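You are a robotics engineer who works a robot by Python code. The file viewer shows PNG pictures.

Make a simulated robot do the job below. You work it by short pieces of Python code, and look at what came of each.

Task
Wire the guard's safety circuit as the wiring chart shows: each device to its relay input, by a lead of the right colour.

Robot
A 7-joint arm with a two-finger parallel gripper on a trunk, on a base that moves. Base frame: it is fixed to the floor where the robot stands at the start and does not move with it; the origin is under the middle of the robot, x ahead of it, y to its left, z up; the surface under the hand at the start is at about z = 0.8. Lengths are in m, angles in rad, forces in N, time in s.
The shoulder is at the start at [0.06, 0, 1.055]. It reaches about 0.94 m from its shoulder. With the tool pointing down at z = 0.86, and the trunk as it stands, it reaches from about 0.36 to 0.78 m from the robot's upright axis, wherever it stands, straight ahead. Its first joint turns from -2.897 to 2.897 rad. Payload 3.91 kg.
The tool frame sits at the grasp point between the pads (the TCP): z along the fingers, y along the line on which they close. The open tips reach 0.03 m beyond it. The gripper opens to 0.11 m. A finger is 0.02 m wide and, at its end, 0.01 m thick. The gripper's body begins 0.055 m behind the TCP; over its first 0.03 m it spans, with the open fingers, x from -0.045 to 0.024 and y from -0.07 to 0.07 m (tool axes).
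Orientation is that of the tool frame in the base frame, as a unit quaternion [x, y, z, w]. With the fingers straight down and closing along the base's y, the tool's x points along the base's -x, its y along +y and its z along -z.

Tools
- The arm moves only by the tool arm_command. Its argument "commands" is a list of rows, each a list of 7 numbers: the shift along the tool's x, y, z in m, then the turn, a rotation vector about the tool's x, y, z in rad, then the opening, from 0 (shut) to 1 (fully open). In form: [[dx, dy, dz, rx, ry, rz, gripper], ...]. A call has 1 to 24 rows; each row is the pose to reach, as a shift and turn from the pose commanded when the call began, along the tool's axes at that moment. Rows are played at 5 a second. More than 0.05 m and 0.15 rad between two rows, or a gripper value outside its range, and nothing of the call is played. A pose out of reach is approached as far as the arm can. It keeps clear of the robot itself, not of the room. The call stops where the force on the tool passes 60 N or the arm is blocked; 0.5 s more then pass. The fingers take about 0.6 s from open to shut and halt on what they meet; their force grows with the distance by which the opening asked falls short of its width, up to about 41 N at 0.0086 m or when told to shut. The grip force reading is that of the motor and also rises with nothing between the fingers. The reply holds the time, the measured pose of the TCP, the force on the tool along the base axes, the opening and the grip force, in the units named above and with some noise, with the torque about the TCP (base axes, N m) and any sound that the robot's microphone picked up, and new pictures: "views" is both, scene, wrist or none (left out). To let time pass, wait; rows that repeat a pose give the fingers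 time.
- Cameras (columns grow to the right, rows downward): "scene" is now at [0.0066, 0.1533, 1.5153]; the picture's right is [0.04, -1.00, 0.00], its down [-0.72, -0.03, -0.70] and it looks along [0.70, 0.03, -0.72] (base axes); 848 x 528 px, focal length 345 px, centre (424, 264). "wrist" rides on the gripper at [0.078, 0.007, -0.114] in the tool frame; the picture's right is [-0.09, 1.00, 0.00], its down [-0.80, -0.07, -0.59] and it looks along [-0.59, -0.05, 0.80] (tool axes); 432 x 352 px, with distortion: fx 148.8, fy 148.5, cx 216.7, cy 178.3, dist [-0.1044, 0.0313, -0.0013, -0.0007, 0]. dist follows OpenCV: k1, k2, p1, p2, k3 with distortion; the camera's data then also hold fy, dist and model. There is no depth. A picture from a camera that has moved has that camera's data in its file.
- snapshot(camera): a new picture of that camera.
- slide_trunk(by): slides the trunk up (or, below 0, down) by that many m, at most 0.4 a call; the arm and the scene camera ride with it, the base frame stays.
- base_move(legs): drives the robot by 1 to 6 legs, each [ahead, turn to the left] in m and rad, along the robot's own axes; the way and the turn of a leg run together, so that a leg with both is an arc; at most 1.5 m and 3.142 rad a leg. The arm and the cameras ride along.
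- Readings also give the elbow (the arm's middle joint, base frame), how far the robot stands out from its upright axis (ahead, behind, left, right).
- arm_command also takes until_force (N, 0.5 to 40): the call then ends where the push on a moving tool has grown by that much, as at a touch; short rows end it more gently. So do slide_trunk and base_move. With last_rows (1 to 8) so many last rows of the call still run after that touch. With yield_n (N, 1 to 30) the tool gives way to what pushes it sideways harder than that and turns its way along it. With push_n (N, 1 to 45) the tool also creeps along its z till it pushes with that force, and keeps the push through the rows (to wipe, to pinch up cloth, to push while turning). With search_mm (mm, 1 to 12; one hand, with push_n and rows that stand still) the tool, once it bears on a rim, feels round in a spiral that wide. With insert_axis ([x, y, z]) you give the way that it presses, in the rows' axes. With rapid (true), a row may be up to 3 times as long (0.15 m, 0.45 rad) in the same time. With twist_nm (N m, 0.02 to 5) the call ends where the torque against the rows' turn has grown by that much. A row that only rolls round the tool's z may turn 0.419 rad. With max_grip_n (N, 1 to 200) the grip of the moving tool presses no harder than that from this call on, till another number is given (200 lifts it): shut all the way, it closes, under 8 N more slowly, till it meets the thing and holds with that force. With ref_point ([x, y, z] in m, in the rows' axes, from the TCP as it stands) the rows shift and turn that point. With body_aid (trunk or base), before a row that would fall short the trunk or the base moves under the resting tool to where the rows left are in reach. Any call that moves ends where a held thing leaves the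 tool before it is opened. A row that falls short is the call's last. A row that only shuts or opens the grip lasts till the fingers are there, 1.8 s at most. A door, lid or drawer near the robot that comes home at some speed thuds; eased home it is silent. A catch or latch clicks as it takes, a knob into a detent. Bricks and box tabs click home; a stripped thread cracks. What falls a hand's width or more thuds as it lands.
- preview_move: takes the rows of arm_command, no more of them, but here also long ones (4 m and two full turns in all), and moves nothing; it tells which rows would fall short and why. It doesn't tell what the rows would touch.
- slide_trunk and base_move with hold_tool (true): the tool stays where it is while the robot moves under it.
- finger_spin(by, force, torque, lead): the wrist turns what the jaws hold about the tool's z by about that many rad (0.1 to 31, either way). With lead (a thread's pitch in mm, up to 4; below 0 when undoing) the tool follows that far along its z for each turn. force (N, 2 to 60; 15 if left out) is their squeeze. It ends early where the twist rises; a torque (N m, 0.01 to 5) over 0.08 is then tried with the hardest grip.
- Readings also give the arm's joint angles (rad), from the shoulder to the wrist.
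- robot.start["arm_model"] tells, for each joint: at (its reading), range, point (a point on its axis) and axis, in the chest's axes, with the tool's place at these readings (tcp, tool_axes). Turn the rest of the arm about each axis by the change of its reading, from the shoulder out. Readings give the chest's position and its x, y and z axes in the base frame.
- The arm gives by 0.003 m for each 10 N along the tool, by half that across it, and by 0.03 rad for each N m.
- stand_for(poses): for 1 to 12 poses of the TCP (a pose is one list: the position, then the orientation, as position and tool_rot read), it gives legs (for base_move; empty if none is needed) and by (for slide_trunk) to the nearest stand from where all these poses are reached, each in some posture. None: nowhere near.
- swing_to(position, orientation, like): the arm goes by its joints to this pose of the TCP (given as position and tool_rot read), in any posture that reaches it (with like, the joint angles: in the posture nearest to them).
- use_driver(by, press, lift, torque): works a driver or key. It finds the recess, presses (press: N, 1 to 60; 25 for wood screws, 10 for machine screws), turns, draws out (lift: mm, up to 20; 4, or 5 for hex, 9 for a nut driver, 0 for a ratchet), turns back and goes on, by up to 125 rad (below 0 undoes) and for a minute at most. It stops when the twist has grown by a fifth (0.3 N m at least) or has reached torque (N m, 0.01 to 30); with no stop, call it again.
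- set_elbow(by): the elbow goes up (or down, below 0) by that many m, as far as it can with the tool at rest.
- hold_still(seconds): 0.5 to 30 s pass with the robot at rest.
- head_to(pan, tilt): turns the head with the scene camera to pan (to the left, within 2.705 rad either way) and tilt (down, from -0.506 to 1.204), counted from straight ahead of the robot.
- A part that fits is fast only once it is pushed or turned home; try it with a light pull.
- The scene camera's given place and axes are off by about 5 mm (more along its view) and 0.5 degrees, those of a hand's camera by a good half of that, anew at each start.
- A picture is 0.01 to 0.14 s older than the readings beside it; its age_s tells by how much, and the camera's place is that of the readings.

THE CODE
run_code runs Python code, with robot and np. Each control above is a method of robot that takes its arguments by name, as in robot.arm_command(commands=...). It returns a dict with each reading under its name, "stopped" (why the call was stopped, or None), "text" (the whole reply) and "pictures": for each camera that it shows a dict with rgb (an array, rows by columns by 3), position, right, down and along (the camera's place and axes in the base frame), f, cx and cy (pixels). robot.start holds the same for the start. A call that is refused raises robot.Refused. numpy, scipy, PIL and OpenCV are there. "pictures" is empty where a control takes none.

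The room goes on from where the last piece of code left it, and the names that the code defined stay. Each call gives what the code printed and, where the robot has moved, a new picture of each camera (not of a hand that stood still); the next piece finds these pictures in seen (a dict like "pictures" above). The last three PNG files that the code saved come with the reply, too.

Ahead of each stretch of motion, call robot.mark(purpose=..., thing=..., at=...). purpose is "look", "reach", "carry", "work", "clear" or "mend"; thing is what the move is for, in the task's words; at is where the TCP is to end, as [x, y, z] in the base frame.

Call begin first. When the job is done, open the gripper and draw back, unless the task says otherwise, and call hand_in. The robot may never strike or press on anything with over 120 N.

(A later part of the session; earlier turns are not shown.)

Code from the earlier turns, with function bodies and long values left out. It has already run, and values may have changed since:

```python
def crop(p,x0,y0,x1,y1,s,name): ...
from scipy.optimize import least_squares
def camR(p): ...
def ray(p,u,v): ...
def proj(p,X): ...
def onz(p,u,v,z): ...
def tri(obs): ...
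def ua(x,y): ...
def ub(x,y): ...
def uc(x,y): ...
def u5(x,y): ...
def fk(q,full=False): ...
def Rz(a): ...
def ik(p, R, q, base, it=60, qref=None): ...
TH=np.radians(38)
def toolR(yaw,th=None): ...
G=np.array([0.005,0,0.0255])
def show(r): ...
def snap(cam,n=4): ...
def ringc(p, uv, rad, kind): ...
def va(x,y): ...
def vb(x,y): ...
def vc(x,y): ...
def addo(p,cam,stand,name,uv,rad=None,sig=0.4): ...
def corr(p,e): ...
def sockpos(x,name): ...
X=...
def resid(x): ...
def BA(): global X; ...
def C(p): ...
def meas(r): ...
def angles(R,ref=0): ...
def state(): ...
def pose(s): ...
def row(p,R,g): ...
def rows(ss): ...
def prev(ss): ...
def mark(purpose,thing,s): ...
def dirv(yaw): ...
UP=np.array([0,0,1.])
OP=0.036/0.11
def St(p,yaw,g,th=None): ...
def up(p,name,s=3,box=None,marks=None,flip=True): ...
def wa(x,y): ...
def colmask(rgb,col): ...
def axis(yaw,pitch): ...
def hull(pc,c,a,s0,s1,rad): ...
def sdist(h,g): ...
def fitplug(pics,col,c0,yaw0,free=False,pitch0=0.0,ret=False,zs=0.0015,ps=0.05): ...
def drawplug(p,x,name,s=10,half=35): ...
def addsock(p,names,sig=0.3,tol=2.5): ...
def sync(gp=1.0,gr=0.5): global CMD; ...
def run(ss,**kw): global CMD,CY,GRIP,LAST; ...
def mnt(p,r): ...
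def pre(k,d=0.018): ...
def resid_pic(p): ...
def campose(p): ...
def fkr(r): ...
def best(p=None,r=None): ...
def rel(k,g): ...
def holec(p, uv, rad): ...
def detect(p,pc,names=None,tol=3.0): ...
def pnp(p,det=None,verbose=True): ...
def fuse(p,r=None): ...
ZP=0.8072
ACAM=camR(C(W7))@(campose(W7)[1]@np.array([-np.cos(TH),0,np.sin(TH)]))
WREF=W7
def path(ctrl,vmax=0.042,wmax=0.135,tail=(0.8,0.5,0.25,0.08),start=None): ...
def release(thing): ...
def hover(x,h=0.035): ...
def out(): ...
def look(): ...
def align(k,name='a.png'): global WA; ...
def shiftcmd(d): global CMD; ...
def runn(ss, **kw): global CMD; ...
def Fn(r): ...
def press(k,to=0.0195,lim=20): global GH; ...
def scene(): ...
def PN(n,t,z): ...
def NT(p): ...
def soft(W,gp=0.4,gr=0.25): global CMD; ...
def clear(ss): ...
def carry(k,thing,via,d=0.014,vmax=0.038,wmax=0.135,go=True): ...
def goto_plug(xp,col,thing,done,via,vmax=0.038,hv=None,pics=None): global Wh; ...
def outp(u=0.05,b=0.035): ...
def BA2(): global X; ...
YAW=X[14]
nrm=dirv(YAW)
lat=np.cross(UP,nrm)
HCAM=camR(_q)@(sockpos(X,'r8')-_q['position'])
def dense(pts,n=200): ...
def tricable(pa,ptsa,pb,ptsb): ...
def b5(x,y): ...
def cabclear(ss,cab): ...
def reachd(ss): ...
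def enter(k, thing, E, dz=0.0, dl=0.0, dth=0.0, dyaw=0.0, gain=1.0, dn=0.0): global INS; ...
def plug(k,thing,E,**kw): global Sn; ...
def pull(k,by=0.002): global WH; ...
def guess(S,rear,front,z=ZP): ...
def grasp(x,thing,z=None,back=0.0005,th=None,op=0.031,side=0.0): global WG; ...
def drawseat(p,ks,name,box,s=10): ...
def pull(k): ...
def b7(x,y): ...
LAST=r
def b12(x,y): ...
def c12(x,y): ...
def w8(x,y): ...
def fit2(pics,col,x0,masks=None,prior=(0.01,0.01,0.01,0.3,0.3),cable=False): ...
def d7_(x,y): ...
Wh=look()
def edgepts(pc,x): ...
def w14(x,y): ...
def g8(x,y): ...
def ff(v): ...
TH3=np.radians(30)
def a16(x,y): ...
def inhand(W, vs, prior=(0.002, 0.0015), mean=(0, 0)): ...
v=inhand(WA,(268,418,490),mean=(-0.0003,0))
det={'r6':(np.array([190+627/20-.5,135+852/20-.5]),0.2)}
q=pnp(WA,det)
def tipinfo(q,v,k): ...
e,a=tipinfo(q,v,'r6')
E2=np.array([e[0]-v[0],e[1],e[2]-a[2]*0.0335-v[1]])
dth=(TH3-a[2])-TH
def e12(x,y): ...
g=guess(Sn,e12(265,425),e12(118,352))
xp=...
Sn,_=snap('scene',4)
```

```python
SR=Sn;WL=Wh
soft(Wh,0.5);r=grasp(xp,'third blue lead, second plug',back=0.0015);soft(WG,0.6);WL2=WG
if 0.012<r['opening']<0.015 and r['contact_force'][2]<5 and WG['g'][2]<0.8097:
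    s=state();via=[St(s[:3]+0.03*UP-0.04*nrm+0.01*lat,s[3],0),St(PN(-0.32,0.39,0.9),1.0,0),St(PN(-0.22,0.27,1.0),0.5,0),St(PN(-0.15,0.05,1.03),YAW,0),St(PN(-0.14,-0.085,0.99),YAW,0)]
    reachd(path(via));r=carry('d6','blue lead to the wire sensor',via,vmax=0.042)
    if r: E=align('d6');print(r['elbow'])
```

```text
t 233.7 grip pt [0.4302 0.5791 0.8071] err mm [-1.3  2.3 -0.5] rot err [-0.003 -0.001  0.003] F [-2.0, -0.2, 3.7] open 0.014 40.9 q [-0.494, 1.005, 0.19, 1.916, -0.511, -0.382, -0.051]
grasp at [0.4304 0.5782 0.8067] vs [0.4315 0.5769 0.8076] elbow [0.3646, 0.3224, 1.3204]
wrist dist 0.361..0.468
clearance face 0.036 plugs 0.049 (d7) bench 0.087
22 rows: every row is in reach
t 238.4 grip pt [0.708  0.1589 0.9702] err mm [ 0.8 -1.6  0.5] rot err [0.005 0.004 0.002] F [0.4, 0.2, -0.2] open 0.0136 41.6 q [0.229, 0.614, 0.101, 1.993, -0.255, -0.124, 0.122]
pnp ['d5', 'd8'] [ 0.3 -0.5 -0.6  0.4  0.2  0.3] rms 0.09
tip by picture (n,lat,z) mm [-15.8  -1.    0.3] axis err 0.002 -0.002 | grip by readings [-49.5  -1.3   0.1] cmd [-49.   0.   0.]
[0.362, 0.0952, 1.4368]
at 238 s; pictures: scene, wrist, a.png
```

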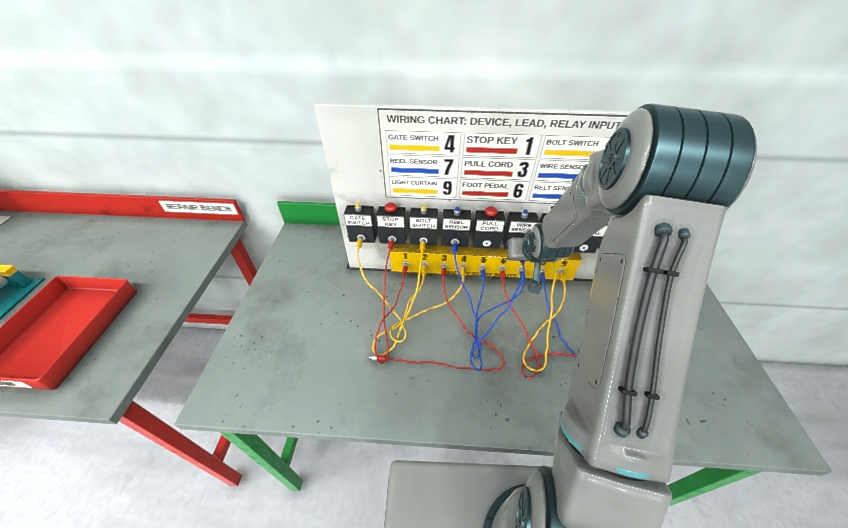

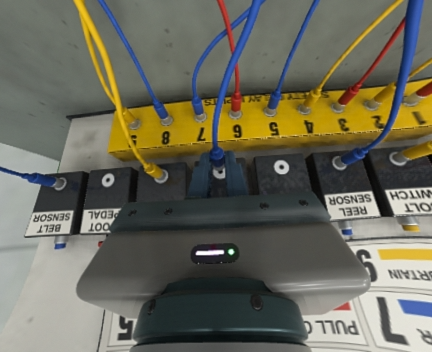

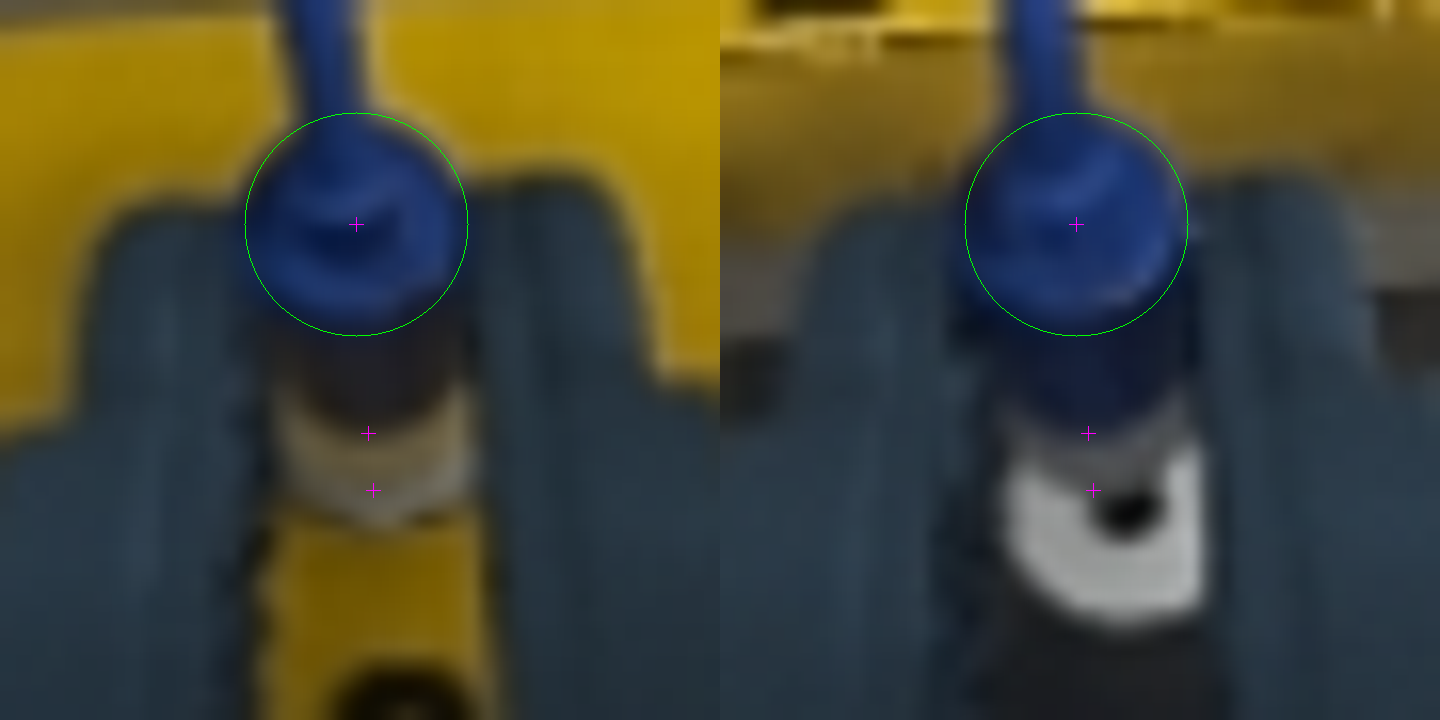

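```python
plug('d6','blue lead into the wire sensor',E,dz=0.0005,dn=-0.0003,gain=0.9)
Sn,_=snap('scene',4);crop(Sn,345,290,525,400,8,'b.png');up(WL2,'c.png',3)
```

```text
t 240.0 grip pt [0.7279 0.163  0.9686] err mm [-0.5 -1.9 -0.6] rot err [0.002 0.006 0.002] F [-2.4, -1.8, -0.8] open 0.0136 41.1 q [0.223, 0.653, 0.108, 1.915, -0.253, -0.08, 0.124]
depth mm 4.6 Fn -2.7 [-28.7  -0.8  -0.7]
t 241.2 grip pt [0.7346 0.1657 0.9693] err mm [-6.8 -1.8  0.3] rot err [0.001 0.019 0.002] F [-17.2, -3.8, 2.0] open 0.0136 40.7 q [0.23, 0.672, 0.12, 1.873, -0.255, -0.038, 0.124]
  >> ['heard: snap']
home? [-21.   -0.9  -0.8] Fn -17.6 True
t 242.1 grip pt [0.7351 0.1658 0.9689] err mm [ 2.2  0.  -0.4] rot err [ 0.003 -0.002  0.002] F [6.4, 0.1, -4.2] open 0.0136 41.3 q [0.22, 0.661, 0.105, 1.897, -0.25, -0.077, 0.124]
pull [-20.5  -0.6  -0.9] Fn 6.3 socket in camera - ref mm [ 0.1  0.7 -2.3]
at 242 s; pictures: scene, wrist, b.png, c.png
```

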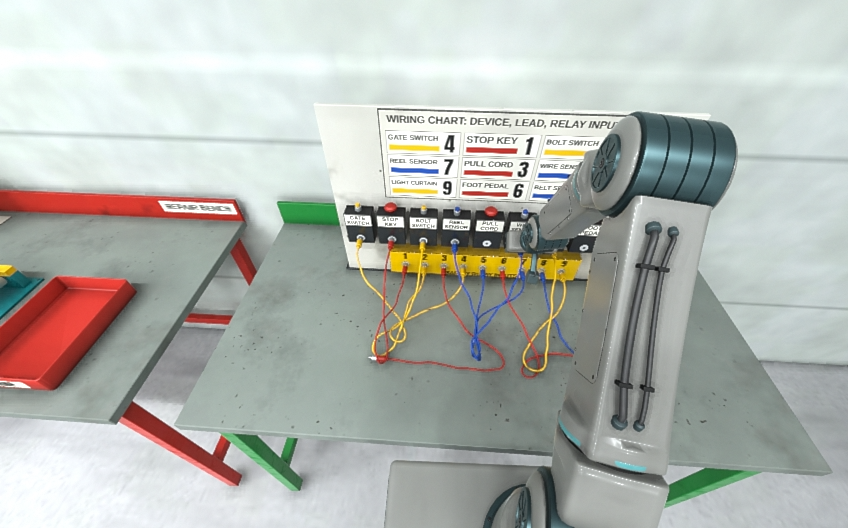

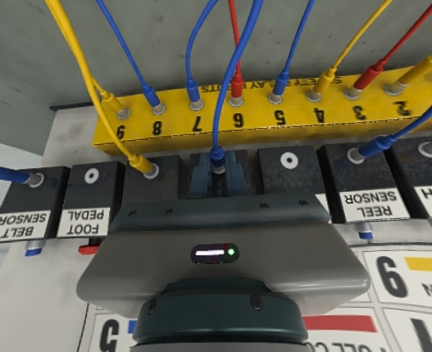

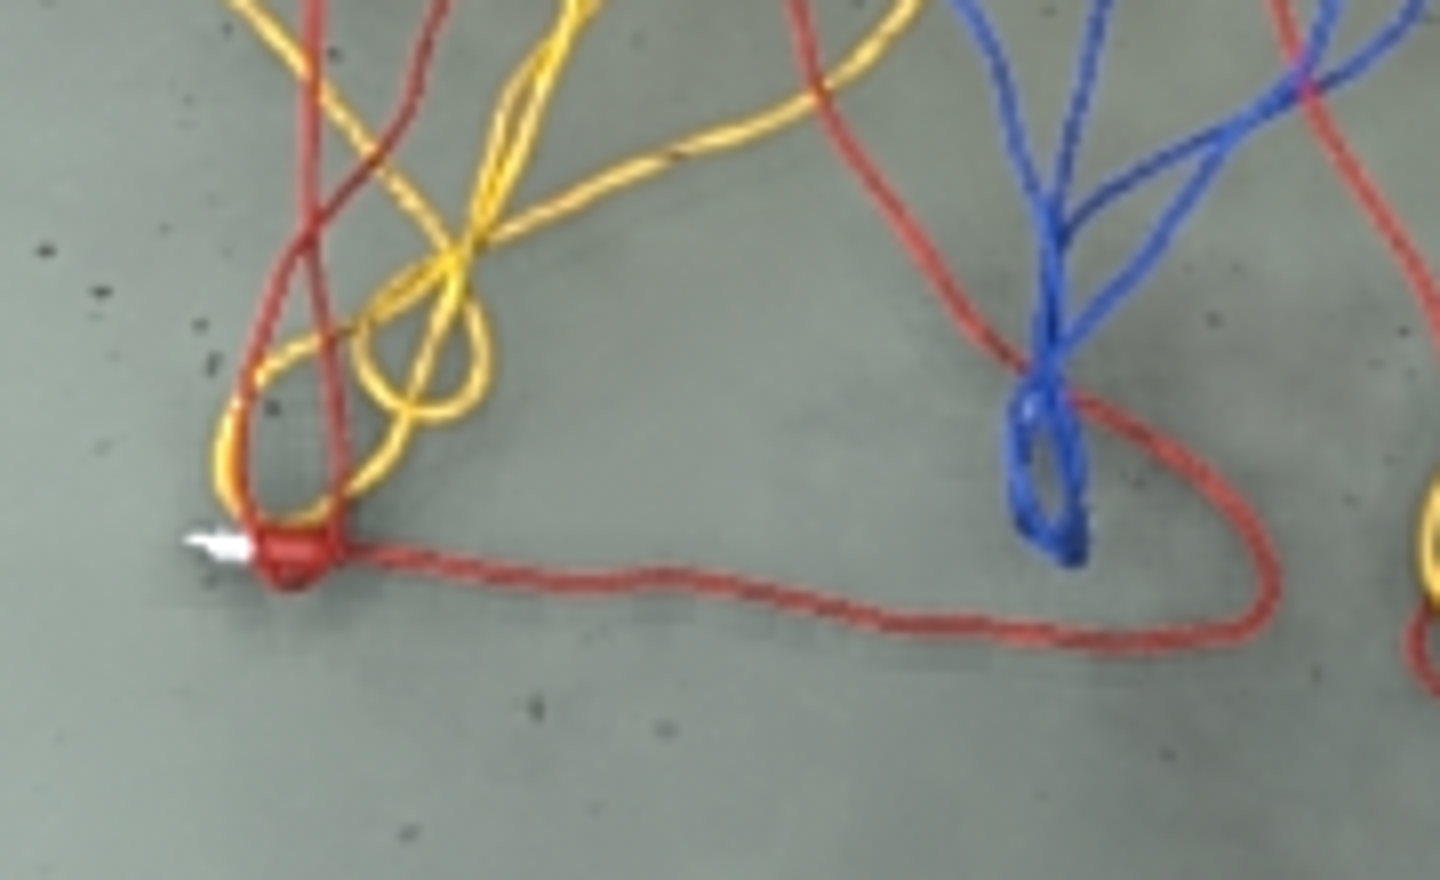

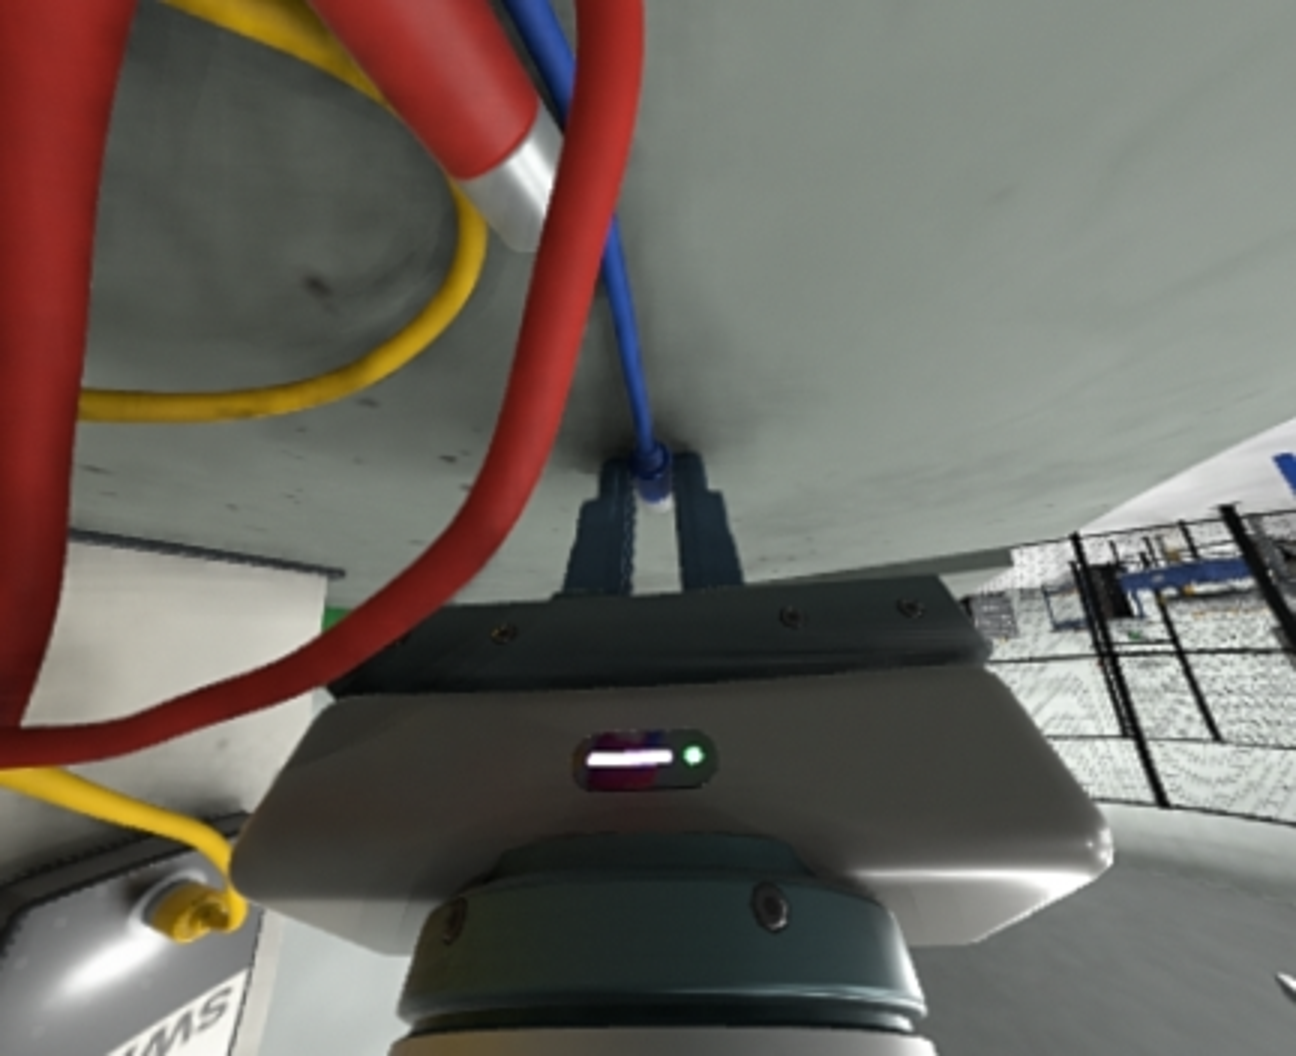

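```python
SL=Sn
def f7(x,y): return (490+x/7-.5,270+y/7-.5)
g=guess(SR,f7(955,606),f7(1072,613));xp=fitplug([SR],'R',g[:3],g[3]);print(g,NT(xp))
xp=goto_plug(xp,'R','third red lead, second plug','blue lead in the wire sensor',[outp(0.04,0.05),St(PN(-0.18,-0.22,1.03),-0.2,OP),St(PN(-0.23,-0.36,0.97),-1.2,OP)],vmax=0.044,pics=[])
print(LAST['elbow']);up(Wh,'b.png',4,(100,0,432,230))
```

```text
plug [ 0.5942 -0.1547  0.8072] yaw -1.377 pitch 0.000 rms 0.25
[ 0.5945 -0.1553  0.8072 -1.3672] [-0.224 -0.371]
clearance face 0.088 plugs 0.055 (d6) bench 0.081
clearance face 0.153 plugs 0.095 (d9) bench 0.047
17 rows: every row is in reach
t 243.4 grip pt [0.7349 0.1653 0.9686] err mm [ 2.1 -0.5 -0.6] rot err [0.003 0.002 0.001] F [0.2, 0.3, 0.3] open 0.036 0.1 q [0.225, 0.665, 0.11, 1.894, -0.251, -0.073, 0.122]
  >> ['mean force: [0.17, 0.21, -0.2]']
t 247.2 grip pt [ 0.5904 -0.1403  0.8412] err mm [-1.1  0.7 -1. ] rot err [0.    0.002 0.002] F [-1.0, 0.2, -0.5] open 0.036 0.1 q [-0.209, 1.173, -0.836, 1.934, 0.761, 0.138, 0.7]
[-0.0006 -0.0009 -0.0011]
plug [ 0.5935 -0.162   0.8072] yaw -1.387 pitch -0.000 rms 1.05
[0.4494, 0.217, 1.2698]
at 247 s; pictures: scene, wrist, a.png, b.png
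```

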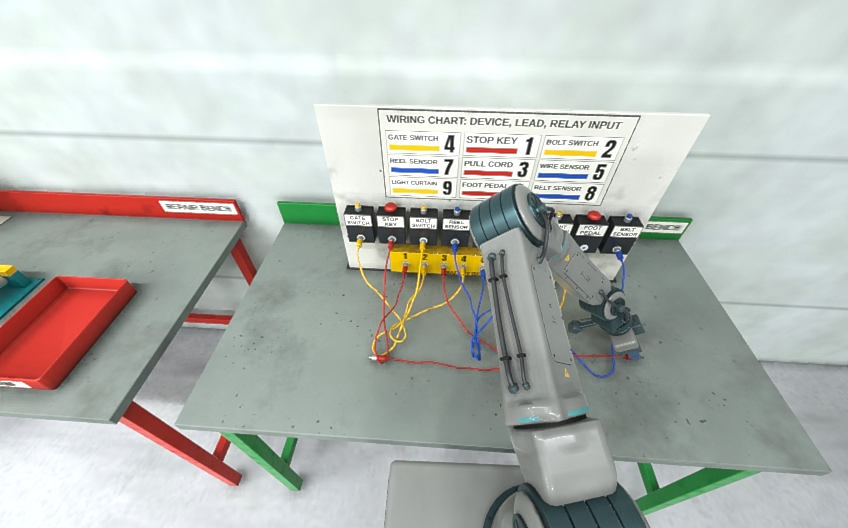

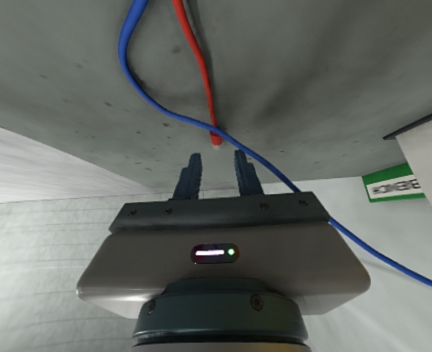

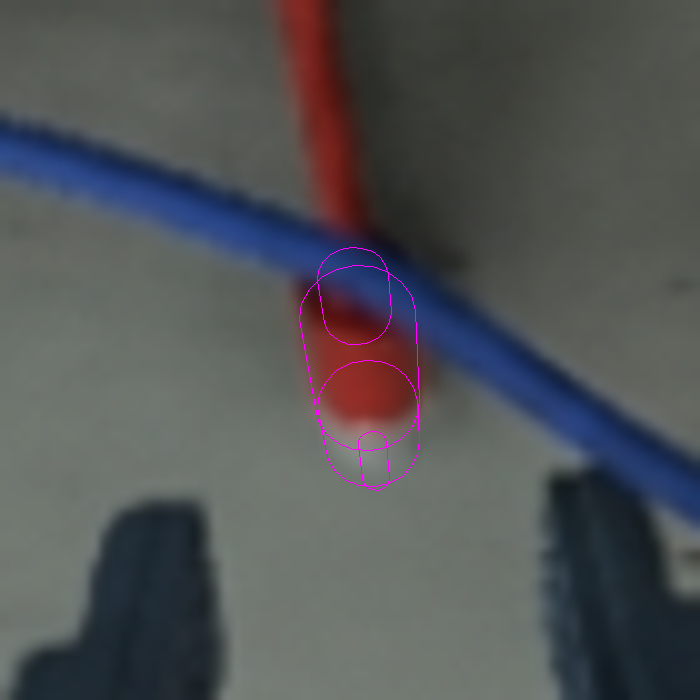

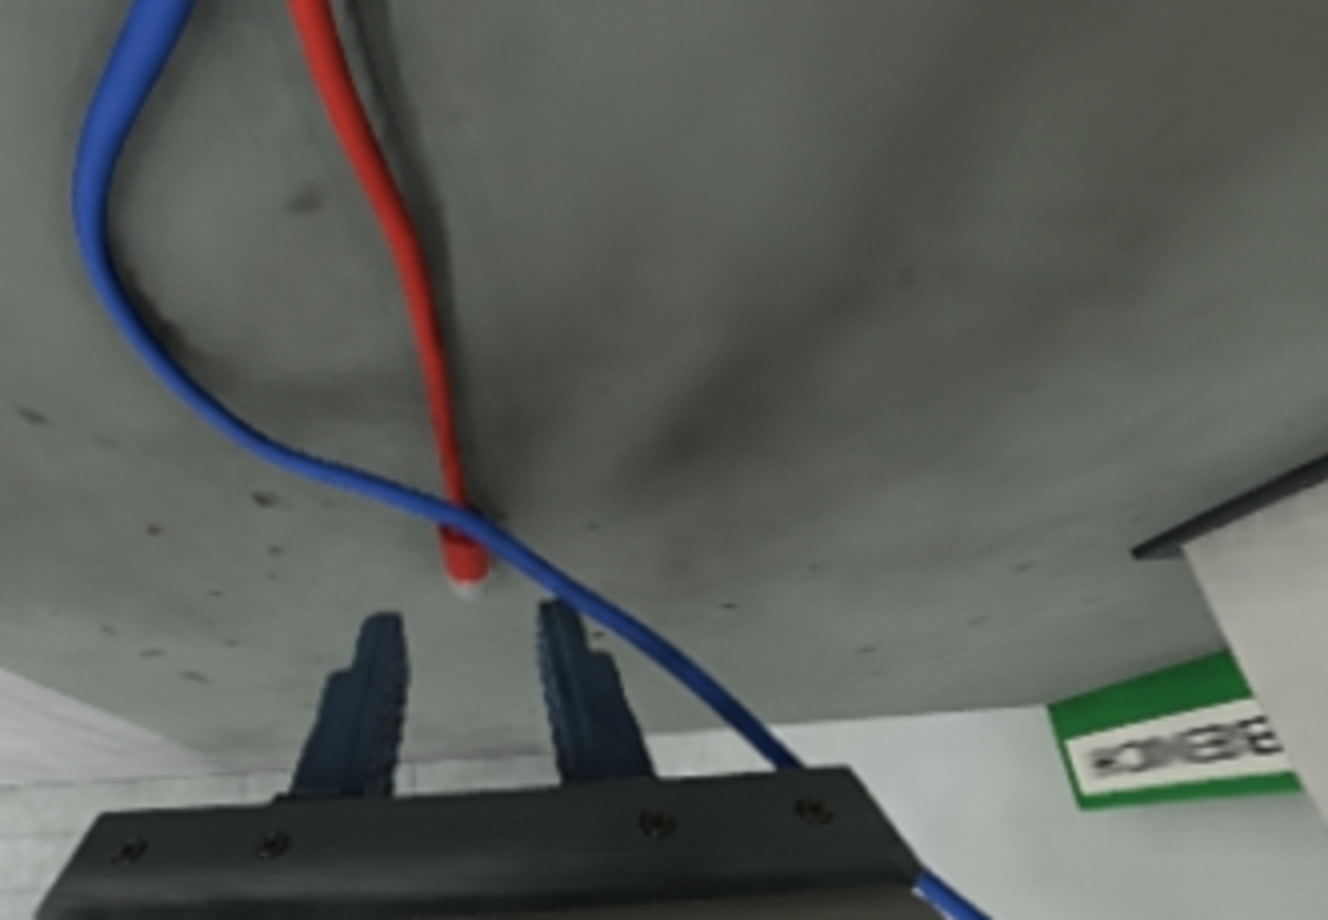

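```python
xp=np.array([0.5927,-0.1555,ZP,-1.382,0.])
soft(Wh,0.5);r=grasp(xp,'third red lead, second plug',back=0.001);soft(WG,0.6);up(WG,'b.png',8,(150,110,290,200))
if 0.012<r['opening']<0.015 and r['contact_force'][2]<5 and WG['g'][2]<0.8097:
    s=state();via=[St(s[:3]+0.08*UP-0.015*lat,s[3],0),St(PN(-0.2,-0.37,0.99),-0.7,0),St(PN(-0.15,-0.27,0.99),YAW,0)]
    reachd(path(via));r=carry('d8','red lead to the foot pedal',via,vmax=0.035)
    if r: E=align('d8');print(r['elbow'])
```

```text
t 249.3 grip pt [ 0.5915 -0.1545  0.8081] err mm [-0.9  0.1  0.5] rot err [-0.001  0.002 -0.005] F [0.1, 0.0, -0.7] open 0.0135 40.9 q [-0.147, 1.234, -0.782, 1.885, 0.777, 0.098, 0.705]
grasp at [ 0.5912 -0.1551  0.8081] vs [ 0.5925 -0.1545  0.8076] elbow [0.4652, 0.2002, 1.2482]
wrist dist 0.412..0.486
clearance face 0.036 plugs 0.049 (d9) bench 0.098
19 rows: every row is in reach
t 253.4 grip pt [ 0.7429 -0.0066  0.9688] err mm [ 0.6  1.3 -0.9] rot err [-0.002  0.002 -0.002] F [-0.4, -0.1, 0.0] open 0.0136 41.3 q [0.867, 0.768, 0.524, 1.813, -0.604, 0.051, 0.042]
pnp ['d5'] [-0.1 -0.1  0.1  0.  -0.2 -0.1] rms 0.02
tip by picture (n,lat,z) mm [-13.8   0.6  -0.4] axis err -0.004 -0.002 | grip by readings [-48.2   1.1  -0.9] cmd [-49.  -0.   0.]
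[0.3585, -0.0633, 1.399]
at 253 s; pictures: scene, wrist, b.png, a.png
```

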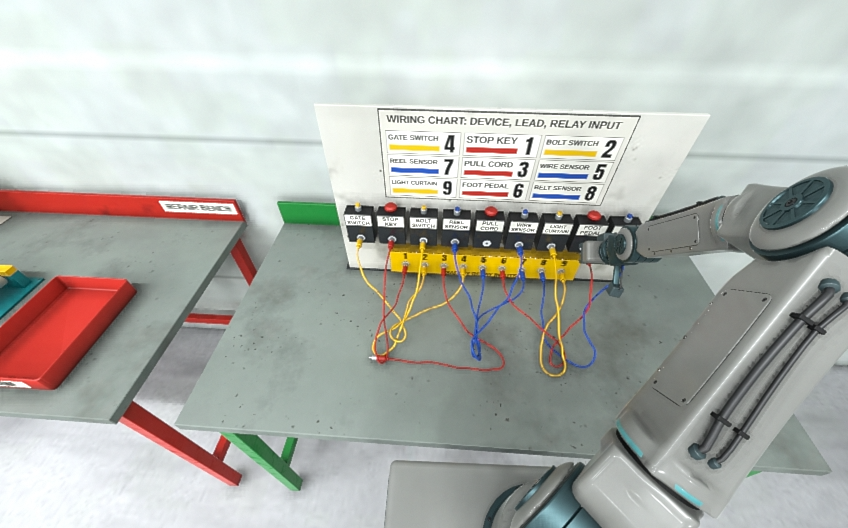

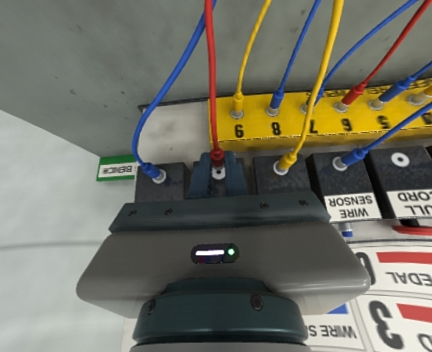

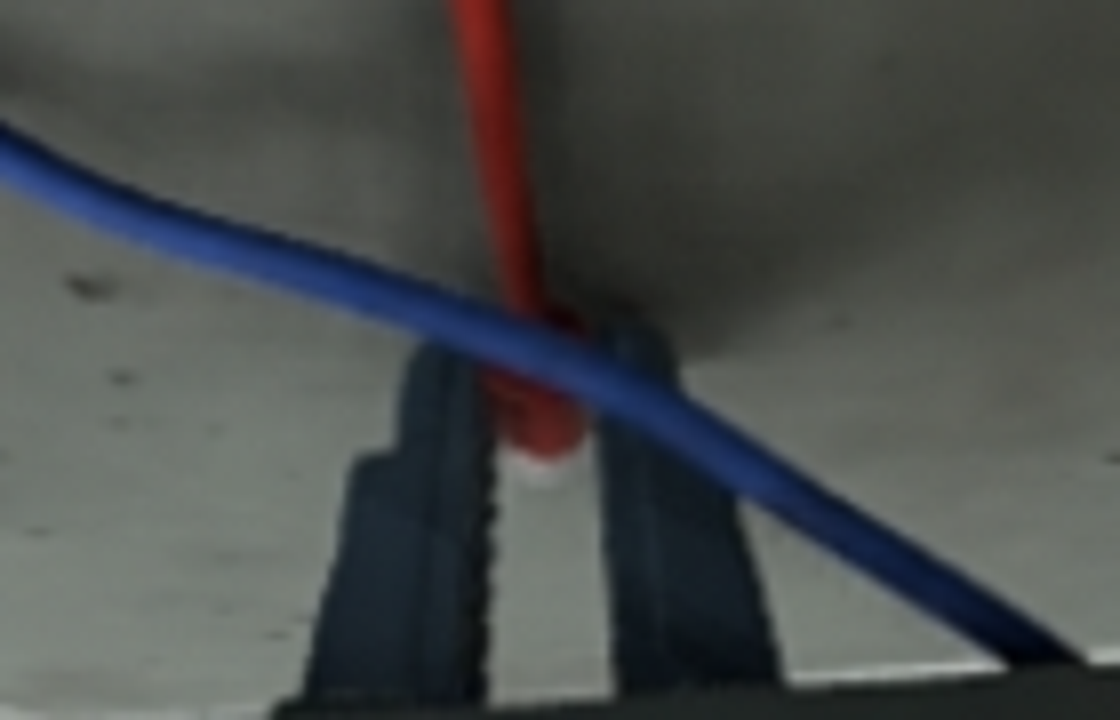

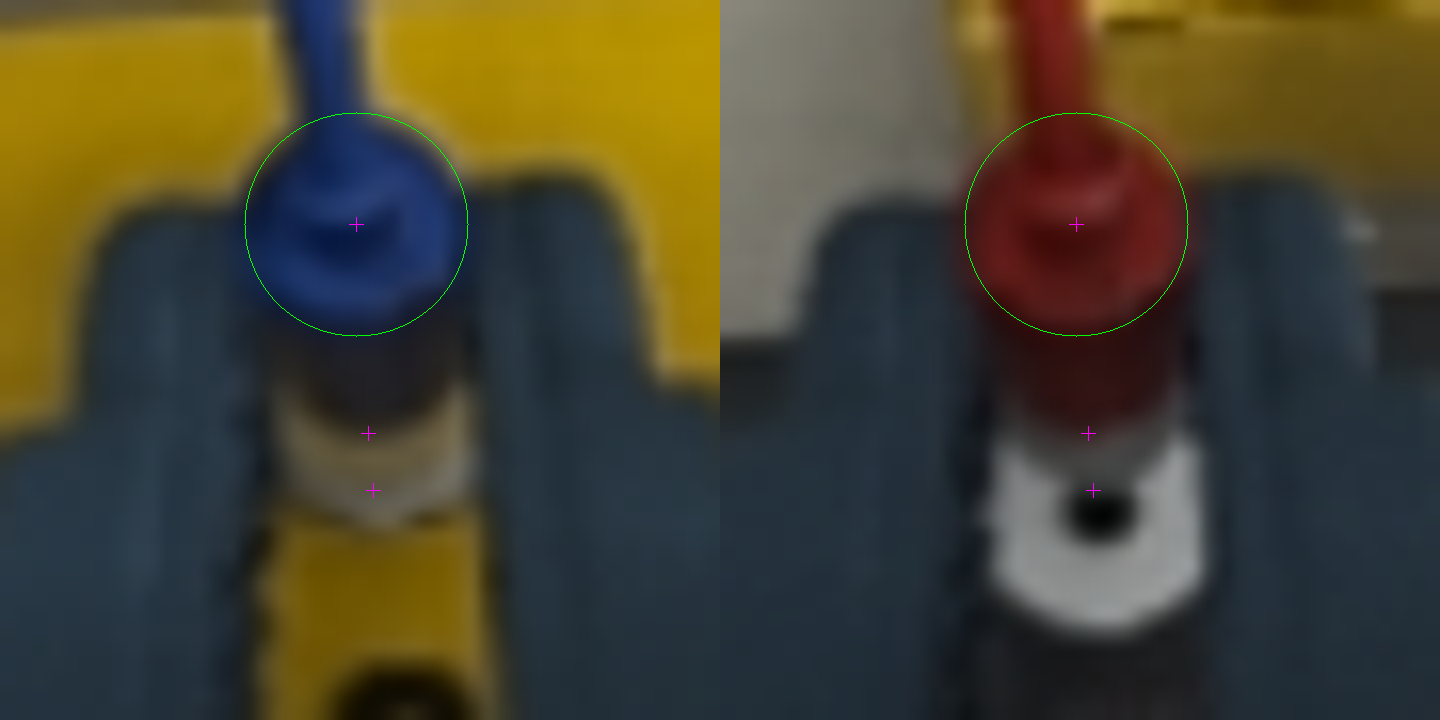

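```python
def byhole(k,xy):
    det=detect(WA,C(WA));det[k]=(np.array(a16(xy[0]-720,xy[1])),0.2);q=pnp(WA,det);e,a=tipinfo(q,np.array([0.0,0,0]),k);return e
E=byhole('d8',(1100,513))
plug('d8','red lead into the foot pedal',E,dz=-0.0003,dn=0.0007,gain=0.9)
Sn,_=snap('scene',4);crop(Sn,350,320,430,380,18,'b.png')
```

```text
pnp ['d5', 'd8'] [ 0.7 -0.3  0.8  0.2 -0.2  0.5] rms 0.12
tip [-13.3   1.5  -0.8] axis lat, up -0.004 -0.002
t 255.1 grip pt [ 0.7601 -0.004   0.9701] err mm [-1.2 -0.1  0.1] rot err [-0.002  0.002  0.002] F [-5.3, 0.7, -0.3] open 0.0135 40.8 q [0.86, 0.803, 0.545, 1.747, -0.604, 0.094, 0.03]
depth mm 4.4 Fn -5.0 [-31.2  -0.3   0.9]
t 256.2 grip pt [ 0.7675 -0.003   0.9706] err mm [-6.8 -1.9  0.7] rot err [-0.002  0.01   0.   ] F [-17.7, -0.1, 0.5] open 0.0135 40.6 q [0.848, 0.82, 0.548, 1.71, -0.6, 0.127, 0.028]
  >> ['heard: snap']
home? [-23.5  -1.2   0.9] Fn -17.3 True
t 256.9 grip pt [ 0.7675 -0.003   0.9703] err mm [2.1 0.  0.3] rot err [-0.001 -0.     0.   ] F [-0.5, 1.2, -1.3] open 0.0135 41.1 q [0.852, 0.813, 0.545, 1.726, -0.6, 0.105, 0.03]
pull [-23.6  -0.1   0.4] Fn -0.2 socket in camera - ref mm [ 0.2 -0.9  0.6]
t 257.3 grip pt [ 0.7675 -0.003   0.9703] err mm [3.2 0.3 0.2] rot err [-0.    -0.003  0.   ] F [0.9, 0.9, -2.6] open 0.0135 41.1 q [0.852, 0.812, 0.543, 1.73, -0.6, 0.098, 0.03]
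more pull 1.1 [-23.6  -0.    0.5]
at 257 s; pictures: scene, wrist, b.png
```

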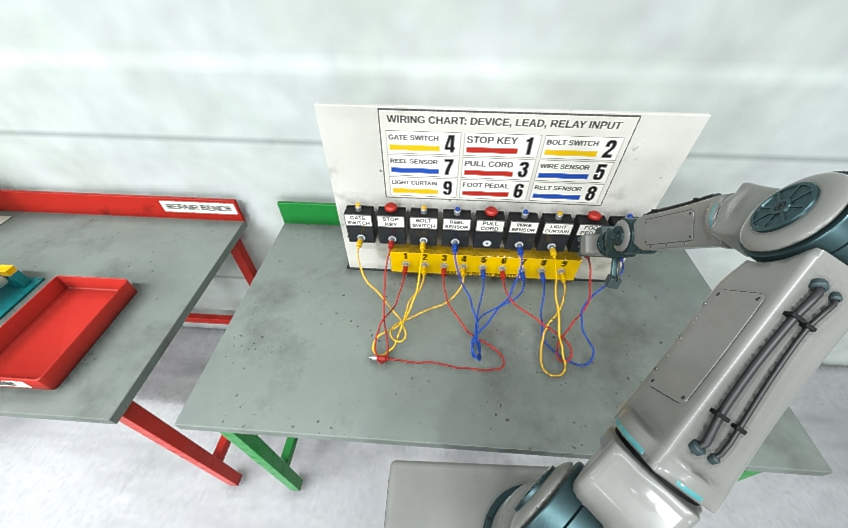

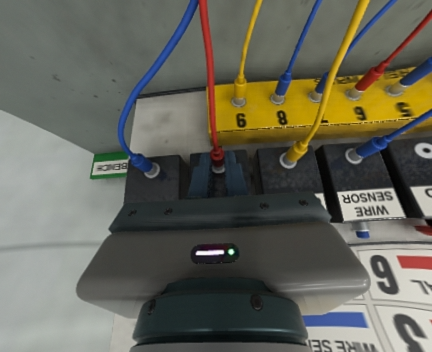

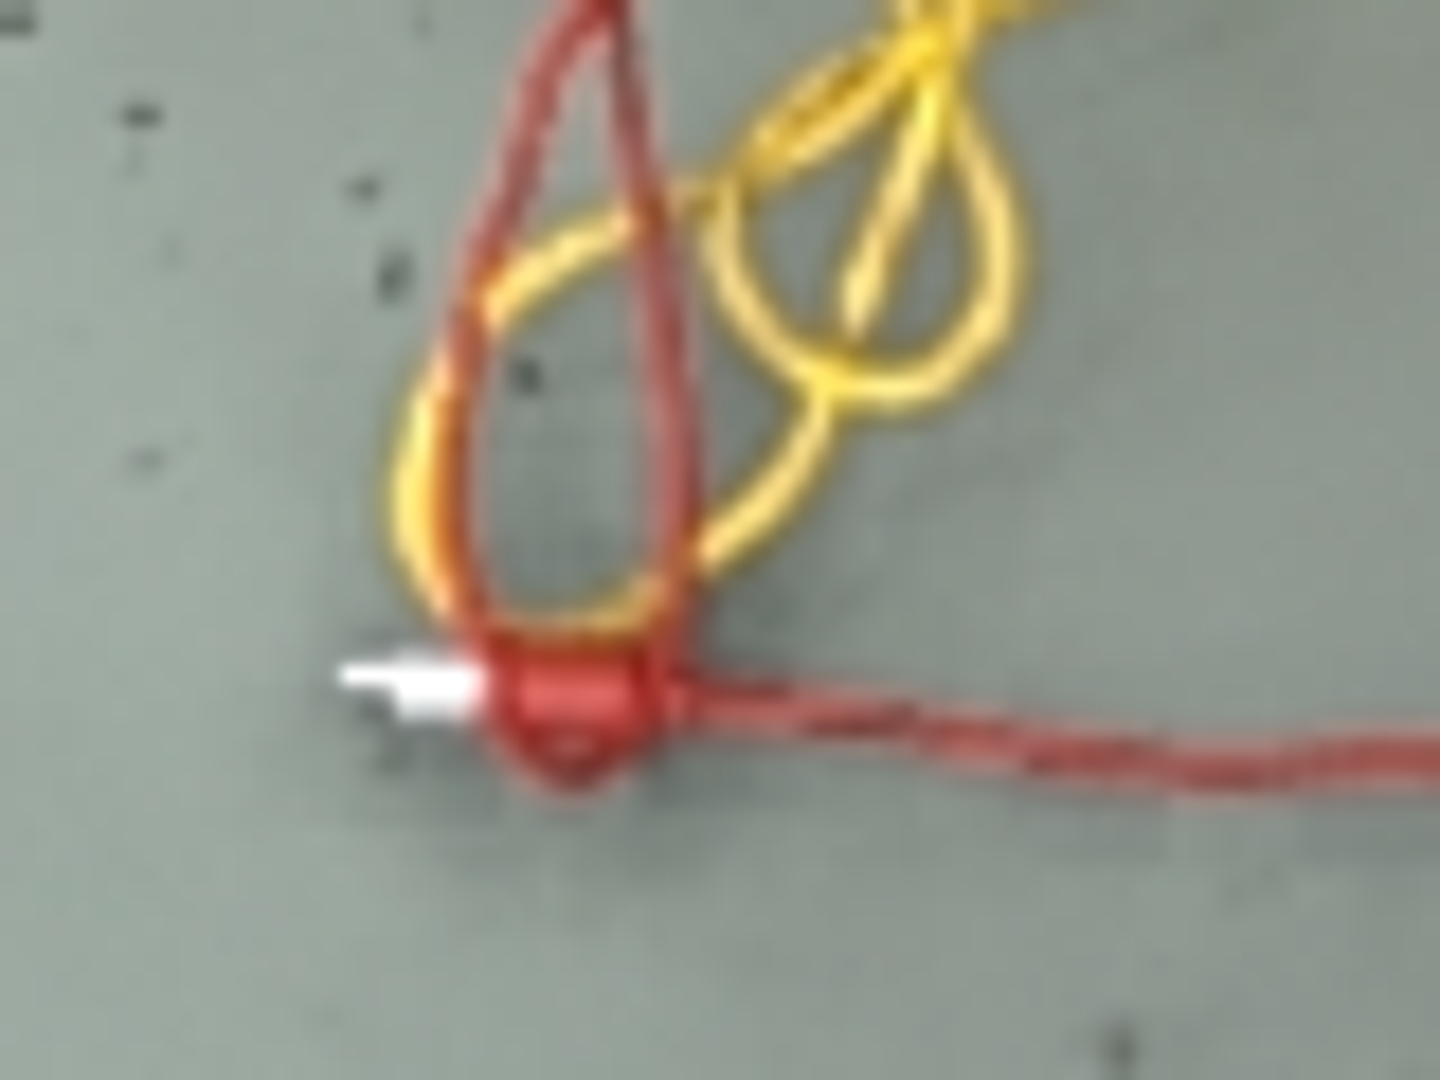

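```python
s=state();s[:3]-=0.0015*nrm;r=runn([s]);w=look();print(Fn(r),rel('d8',w['g']))
def h18(x,y): return (350+x/18-.5,320+y/18-.5)
def l4(x,y): return (60+x/4-.5,y/4-.5)
def l3(x,y): return (x/3-.5,y/3-.5)
feat=[(WL,[None,l4(478,162),l4(492,247)],0.8),(WL2,[None,l3(505,160),l3(525,248)],1.0),(SL,[None,None,None],1)]
def ff(v):
    r=[]
    for p,uv,sg in feat[:2]: r+=list(((edgepts(C(p),v)[1:]-np.array(uv[1:]))/(2*sg)).ravel())
    a=axis(v[3],v[4]);r+=list(((proj(C(Sn),np.array([v[:3]+0.0335*a,v[:3]+0.0225*a,v[:3]-0.019*a]))-np.array([h18(340,675),h18(398,682),h18(700,703)]))/0.5).ravel())
    return np.array(r)
s_=least_squares(ff,[0.42,0.44,0.81,1.6,0],x_scale=[.001,.001,.001,.05,.05]);R2b=s_.x;print(R2b,NT(R2b),np.round(s_.fun,1))
a=dirv(R2b[3]);l=dirv(R2b[3]+np.pi/2)
def relp(cb): print(np.round(np.c_[(cb-R2b[:3])@a,(cb-R2b[:3])@l,cb[:,2]-0.8]*1000))
rl=tricable(WL,[l4(572,10),l4(565,140),l4(535,280),l4(485,410),l4(380,520),l4(250,610),l4(130,670)],Sn,[h18(570,780),h18(510,745),h18(475,650),h18(450,500),h18(470,310),h18(530,130),h18(590,10),(392,313)]);relp(rl)
rr_=tricable(WL,[l4(200,10),l4(140,170),l4(95,350),l4(65,520),l4(35,650)],Sn,[h18(570,780),h18(635,745),h18(670,650),h18(685,480),h18(655,250),h18(620,60),(384,305)]);relp(rr_)
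yl=tricable(WL,[l4(290,30),l4(380,100),l4(440,210),l4(420,320),l4(330,385),l4(200,402)],Sn,[h18(750,520),h18(660,595),h18(560,640),h18(470,630),h18(420,570),h18(405,470),h18(450,350),h18(540,260),h18(640,210)]);relp(yl)
```

```text
t 257.6 grip pt [ 0.7678 -0.0035  0.9698] err mm [ 4.9  0.1 -0.3] rot err [-0.    -0.006  0.   ] F [5.1, 1.8, -3.0] open 0.0135 40.9 q [0.852, 0.81, 0.539, 1.733, -0.6, 0.091, 0.03]
5.4 [-23.3  -0.6  -0.2]
[ 0.4239  0.4567  0.8043  1.5858 -0.0904] [-0.266  0.262] [-0.4  0.2  3.  -2.3 -0.5  0.4  3.2 -3.2 -0.1 -4.7  1.4 -3.9 -1.7 -0.2]
[-0.29   0.262] 0.827 0.1
[-0.287  0.266] 0.836 0.1
[-0.281  0.268] 0.851 0.1
[-0.273  0.27 ] 0.862 0.1
[-0.257  0.271] 0.869 0.1
[-0.238  0.268] 0.876 0.1
[-0.22   0.264] 0.881 0.1
[[ -5.  24.  27.]
 [ -0.  21.  36.]
 [  3.  16.  51.]
 [  7.   9.  62.]
 [ 11.  -7.  69.]
 [ 12. -26.  76.]
 [ 10. -45.  81.]]
[-0.24   0.249] 0.796 0.3
[-0.216  0.252] 0.799 0.0
[-0.215  0.253] 0.835 0.0
[-0.198  0.259] 0.853 0.0
[-0.196  0.26 ] 0.874 0.2
[[ -8. -28.  -4.]
 [  0. -51.  -1.]
 [  1. -52.  35.]
 [ 10. -67.  53.]
 [ 11. -69.  74.]]
[-0.249  0.256] 0.795 0.8
[-0.254  0.266] 0.796 0.9
[-0.25   0.282] 0.795 0.3
[-0.241  0.287] 0.811 0.0
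[-0.225  0.282] 0.822 0.1
[-0.212  0.268] 0.831 0.1
[[ -3. -18.  -5.]
 [  7. -12.  -4.]
 [ 23. -12.  -5.]
 [ 30. -20.  11.]
 [ 28. -37.  22.]
 [ 16. -52.  31.]]
at 258 s; pictures: scene, wrist
```

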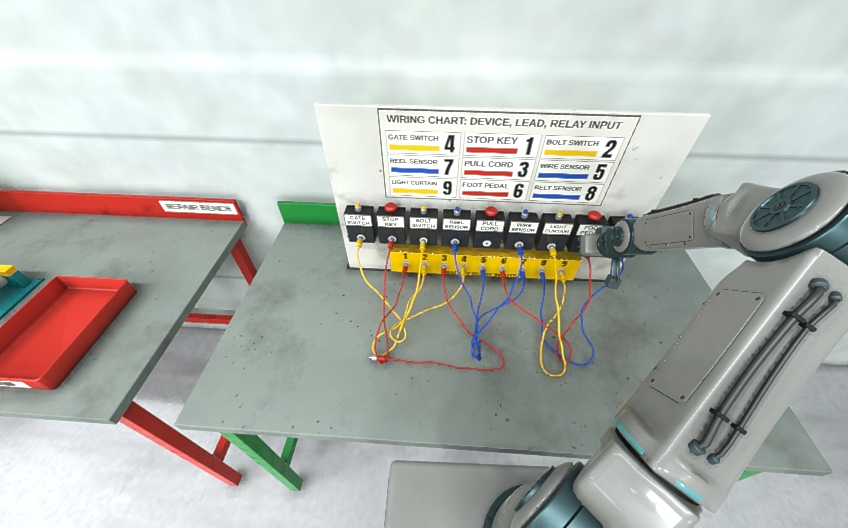

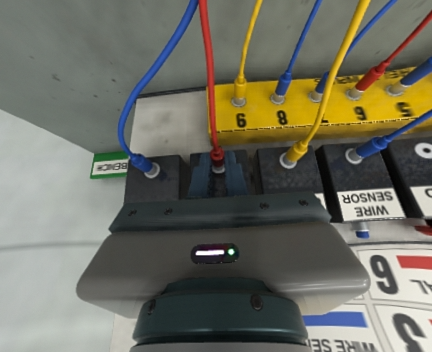

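```python
print(tri([(C(WL),*l4(478,162)),(C(WL2),*l3(505,160))]),tri([(C(WL),*l4(492,247)),(C(WL2),*l3(525,248))]))
print(tri([(C(WL),*l4(478,162)),(C(Sn),*h18(490,685))]),tri([(C(WL),*l4(492,247)),(C(Sn),*h18(398,682))]))
print(tri([(C(WL2),*l3(505,160)),(C(Sn),*h18(490,685))]),tri([(C(WL2),*l3(525,248)),(C(Sn),*h18(398,682))]))
print(WL['position'],WL2['position'])
up(WL,'a.png',7,(110,0,260,110));up(WL2,'b.png',6,(70,0,260,130))
```

```text
(array([0.4235, 0.4722, 0.8019]), [0.0, 0.0]) (array([0.4246, 0.48  , 0.8102]), [0.0003, 0.0003])
(array([0.4181, 0.4648, 0.8127]), [0.0025, 0.0025]) (array([0.4228, 0.4811, 0.8027]), [0.0049, 0.0049])
(array([0.4143, 0.4617, 0.8198]), [0.0018, 0.0018]) (array([0.4174, 0.4759, 0.814 ]), [0.0047, 0.0047])
[0.3896 0.4244 0.909 ] [0.3948 0.4394 0.8722]
at 258 s; pictures: a.png, b.png
```

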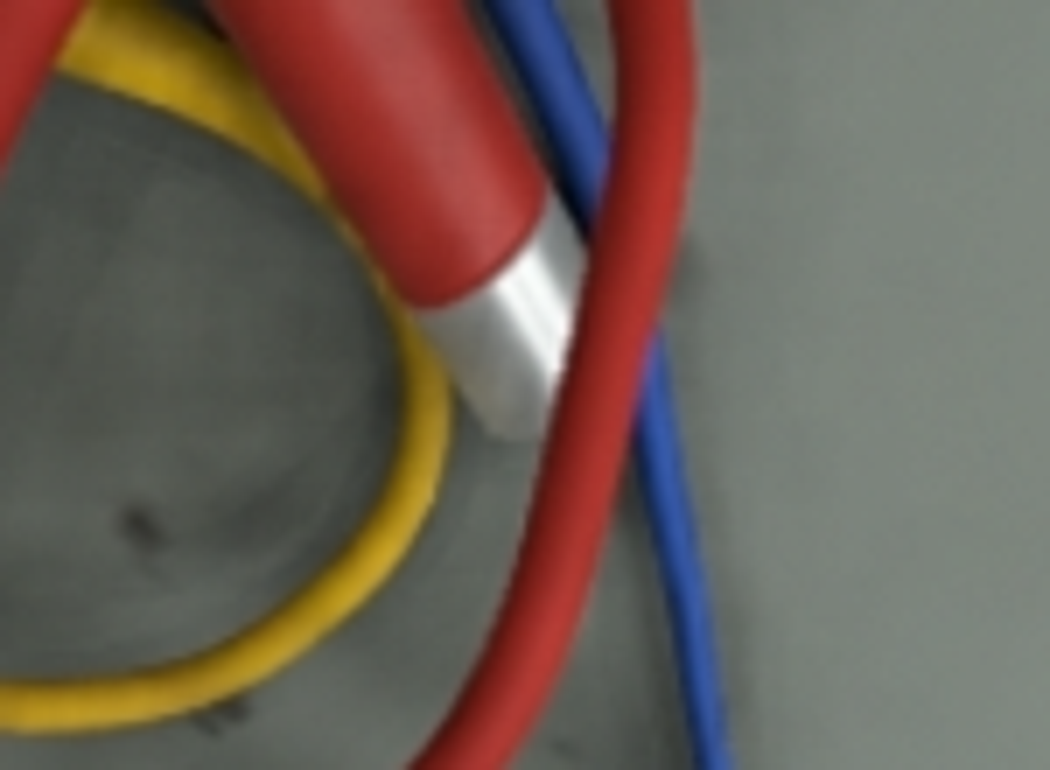

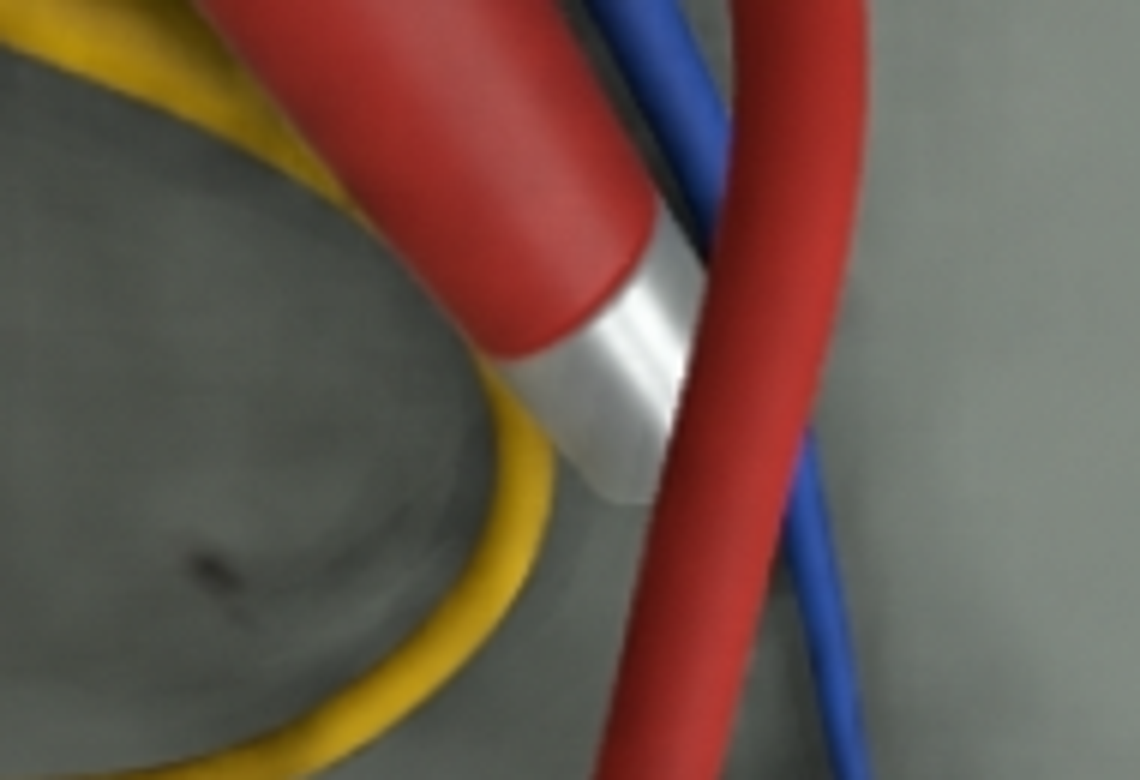

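```python
Tp=onz(C(Sn),*h18(340,675),ZP);Bp=onz(C(Sn),*h18(700,703),ZP);d=Tp-Bp;print(Tp,Bp,np.linalg.norm(d));yaw=np.arctan2(d[1],d[0])
R2b=np.r_[(Tp+Bp)/2-0.00725*dirv(yaw),yaw,0];print(R2b,NT(R2b))
cp=onz(C(Sn),*h18(830,718),0.804);print(cp,(cp-R2b[:3])@dirv(yaw))
hv=St(np.r_[cp[:2],ZP]+0.03*UP-0.014*dirv(yaw),yaw,0.03/0.11);s0=state();s0[5]=OP
ss=path([outp(0.04,0.05),St(PN(-0.15,-0.05,1.04),0.4,OP),St(PN(-0.22,0.17,0.99),1.2,OP),St(hv[:3]+0.05*UP-0.005*dirv(yaw),yaw,OP),hv],start=s0,vmax=0.045)
reachd(ss);clear(ss[2:]);cabclear(ss,rl);t=prev(ss)
if 'every row' in t:
    release('red lead in the foot pedal');mark('reach','second red lead, behind its free plug',hv);r=run(ss);print(r['elbow'])
    Wh=look();print(Wh['g']-hv[:3]);up(Wh,'b.png',10,(150,90,290,190),[R2b[:3],cp,Tp,Bp])
```

```text
[0.4144 0.4856 0.8072] [0.4239 0.4352 0.8072] 0.0512314525032255
[0.4205 0.4533 0.8072 1.758  0.    ] [-0.27   0.259]
[0.4282 0.4176 0.804 ] -0.036450630532148476
wrist dist 0.347..0.511
clearance face 0.080 plugs 0.053 (d7) bench 0.076
cable 0.043
19 rows: every row is in reach
t 259.1 grip pt [ 0.768  -0.0035  0.9698] err mm [ 5.1  0.1 -0.3] rot err [-0.    -0.006  0.   ] F [-0.3, 0.2, 0.0] open 0.0365 0.1 q [0.846, 0.813, 0.538, 1.728, -0.599, 0.094, 0.031]
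  >> ['mean force: [-0.03, 0.32, 0.02]']
t 263.4 grip pt [0.4322 0.4033 0.8362] err mm [ 1.4 -0.6 -1. ] rot err [ 0.001 -0.002  0.005] F [-0.4, 0.4, 0.5] open 0.03 0.0 q [0.426, 1.091, 0.759, 2.178, -1.073, -0.009, -0.478]
[0.4623, 0.0511, 1.298]
[ 0.0011 -0.0008 -0.0003]
at 263 s; pictures: scene, wrist, b.png
```

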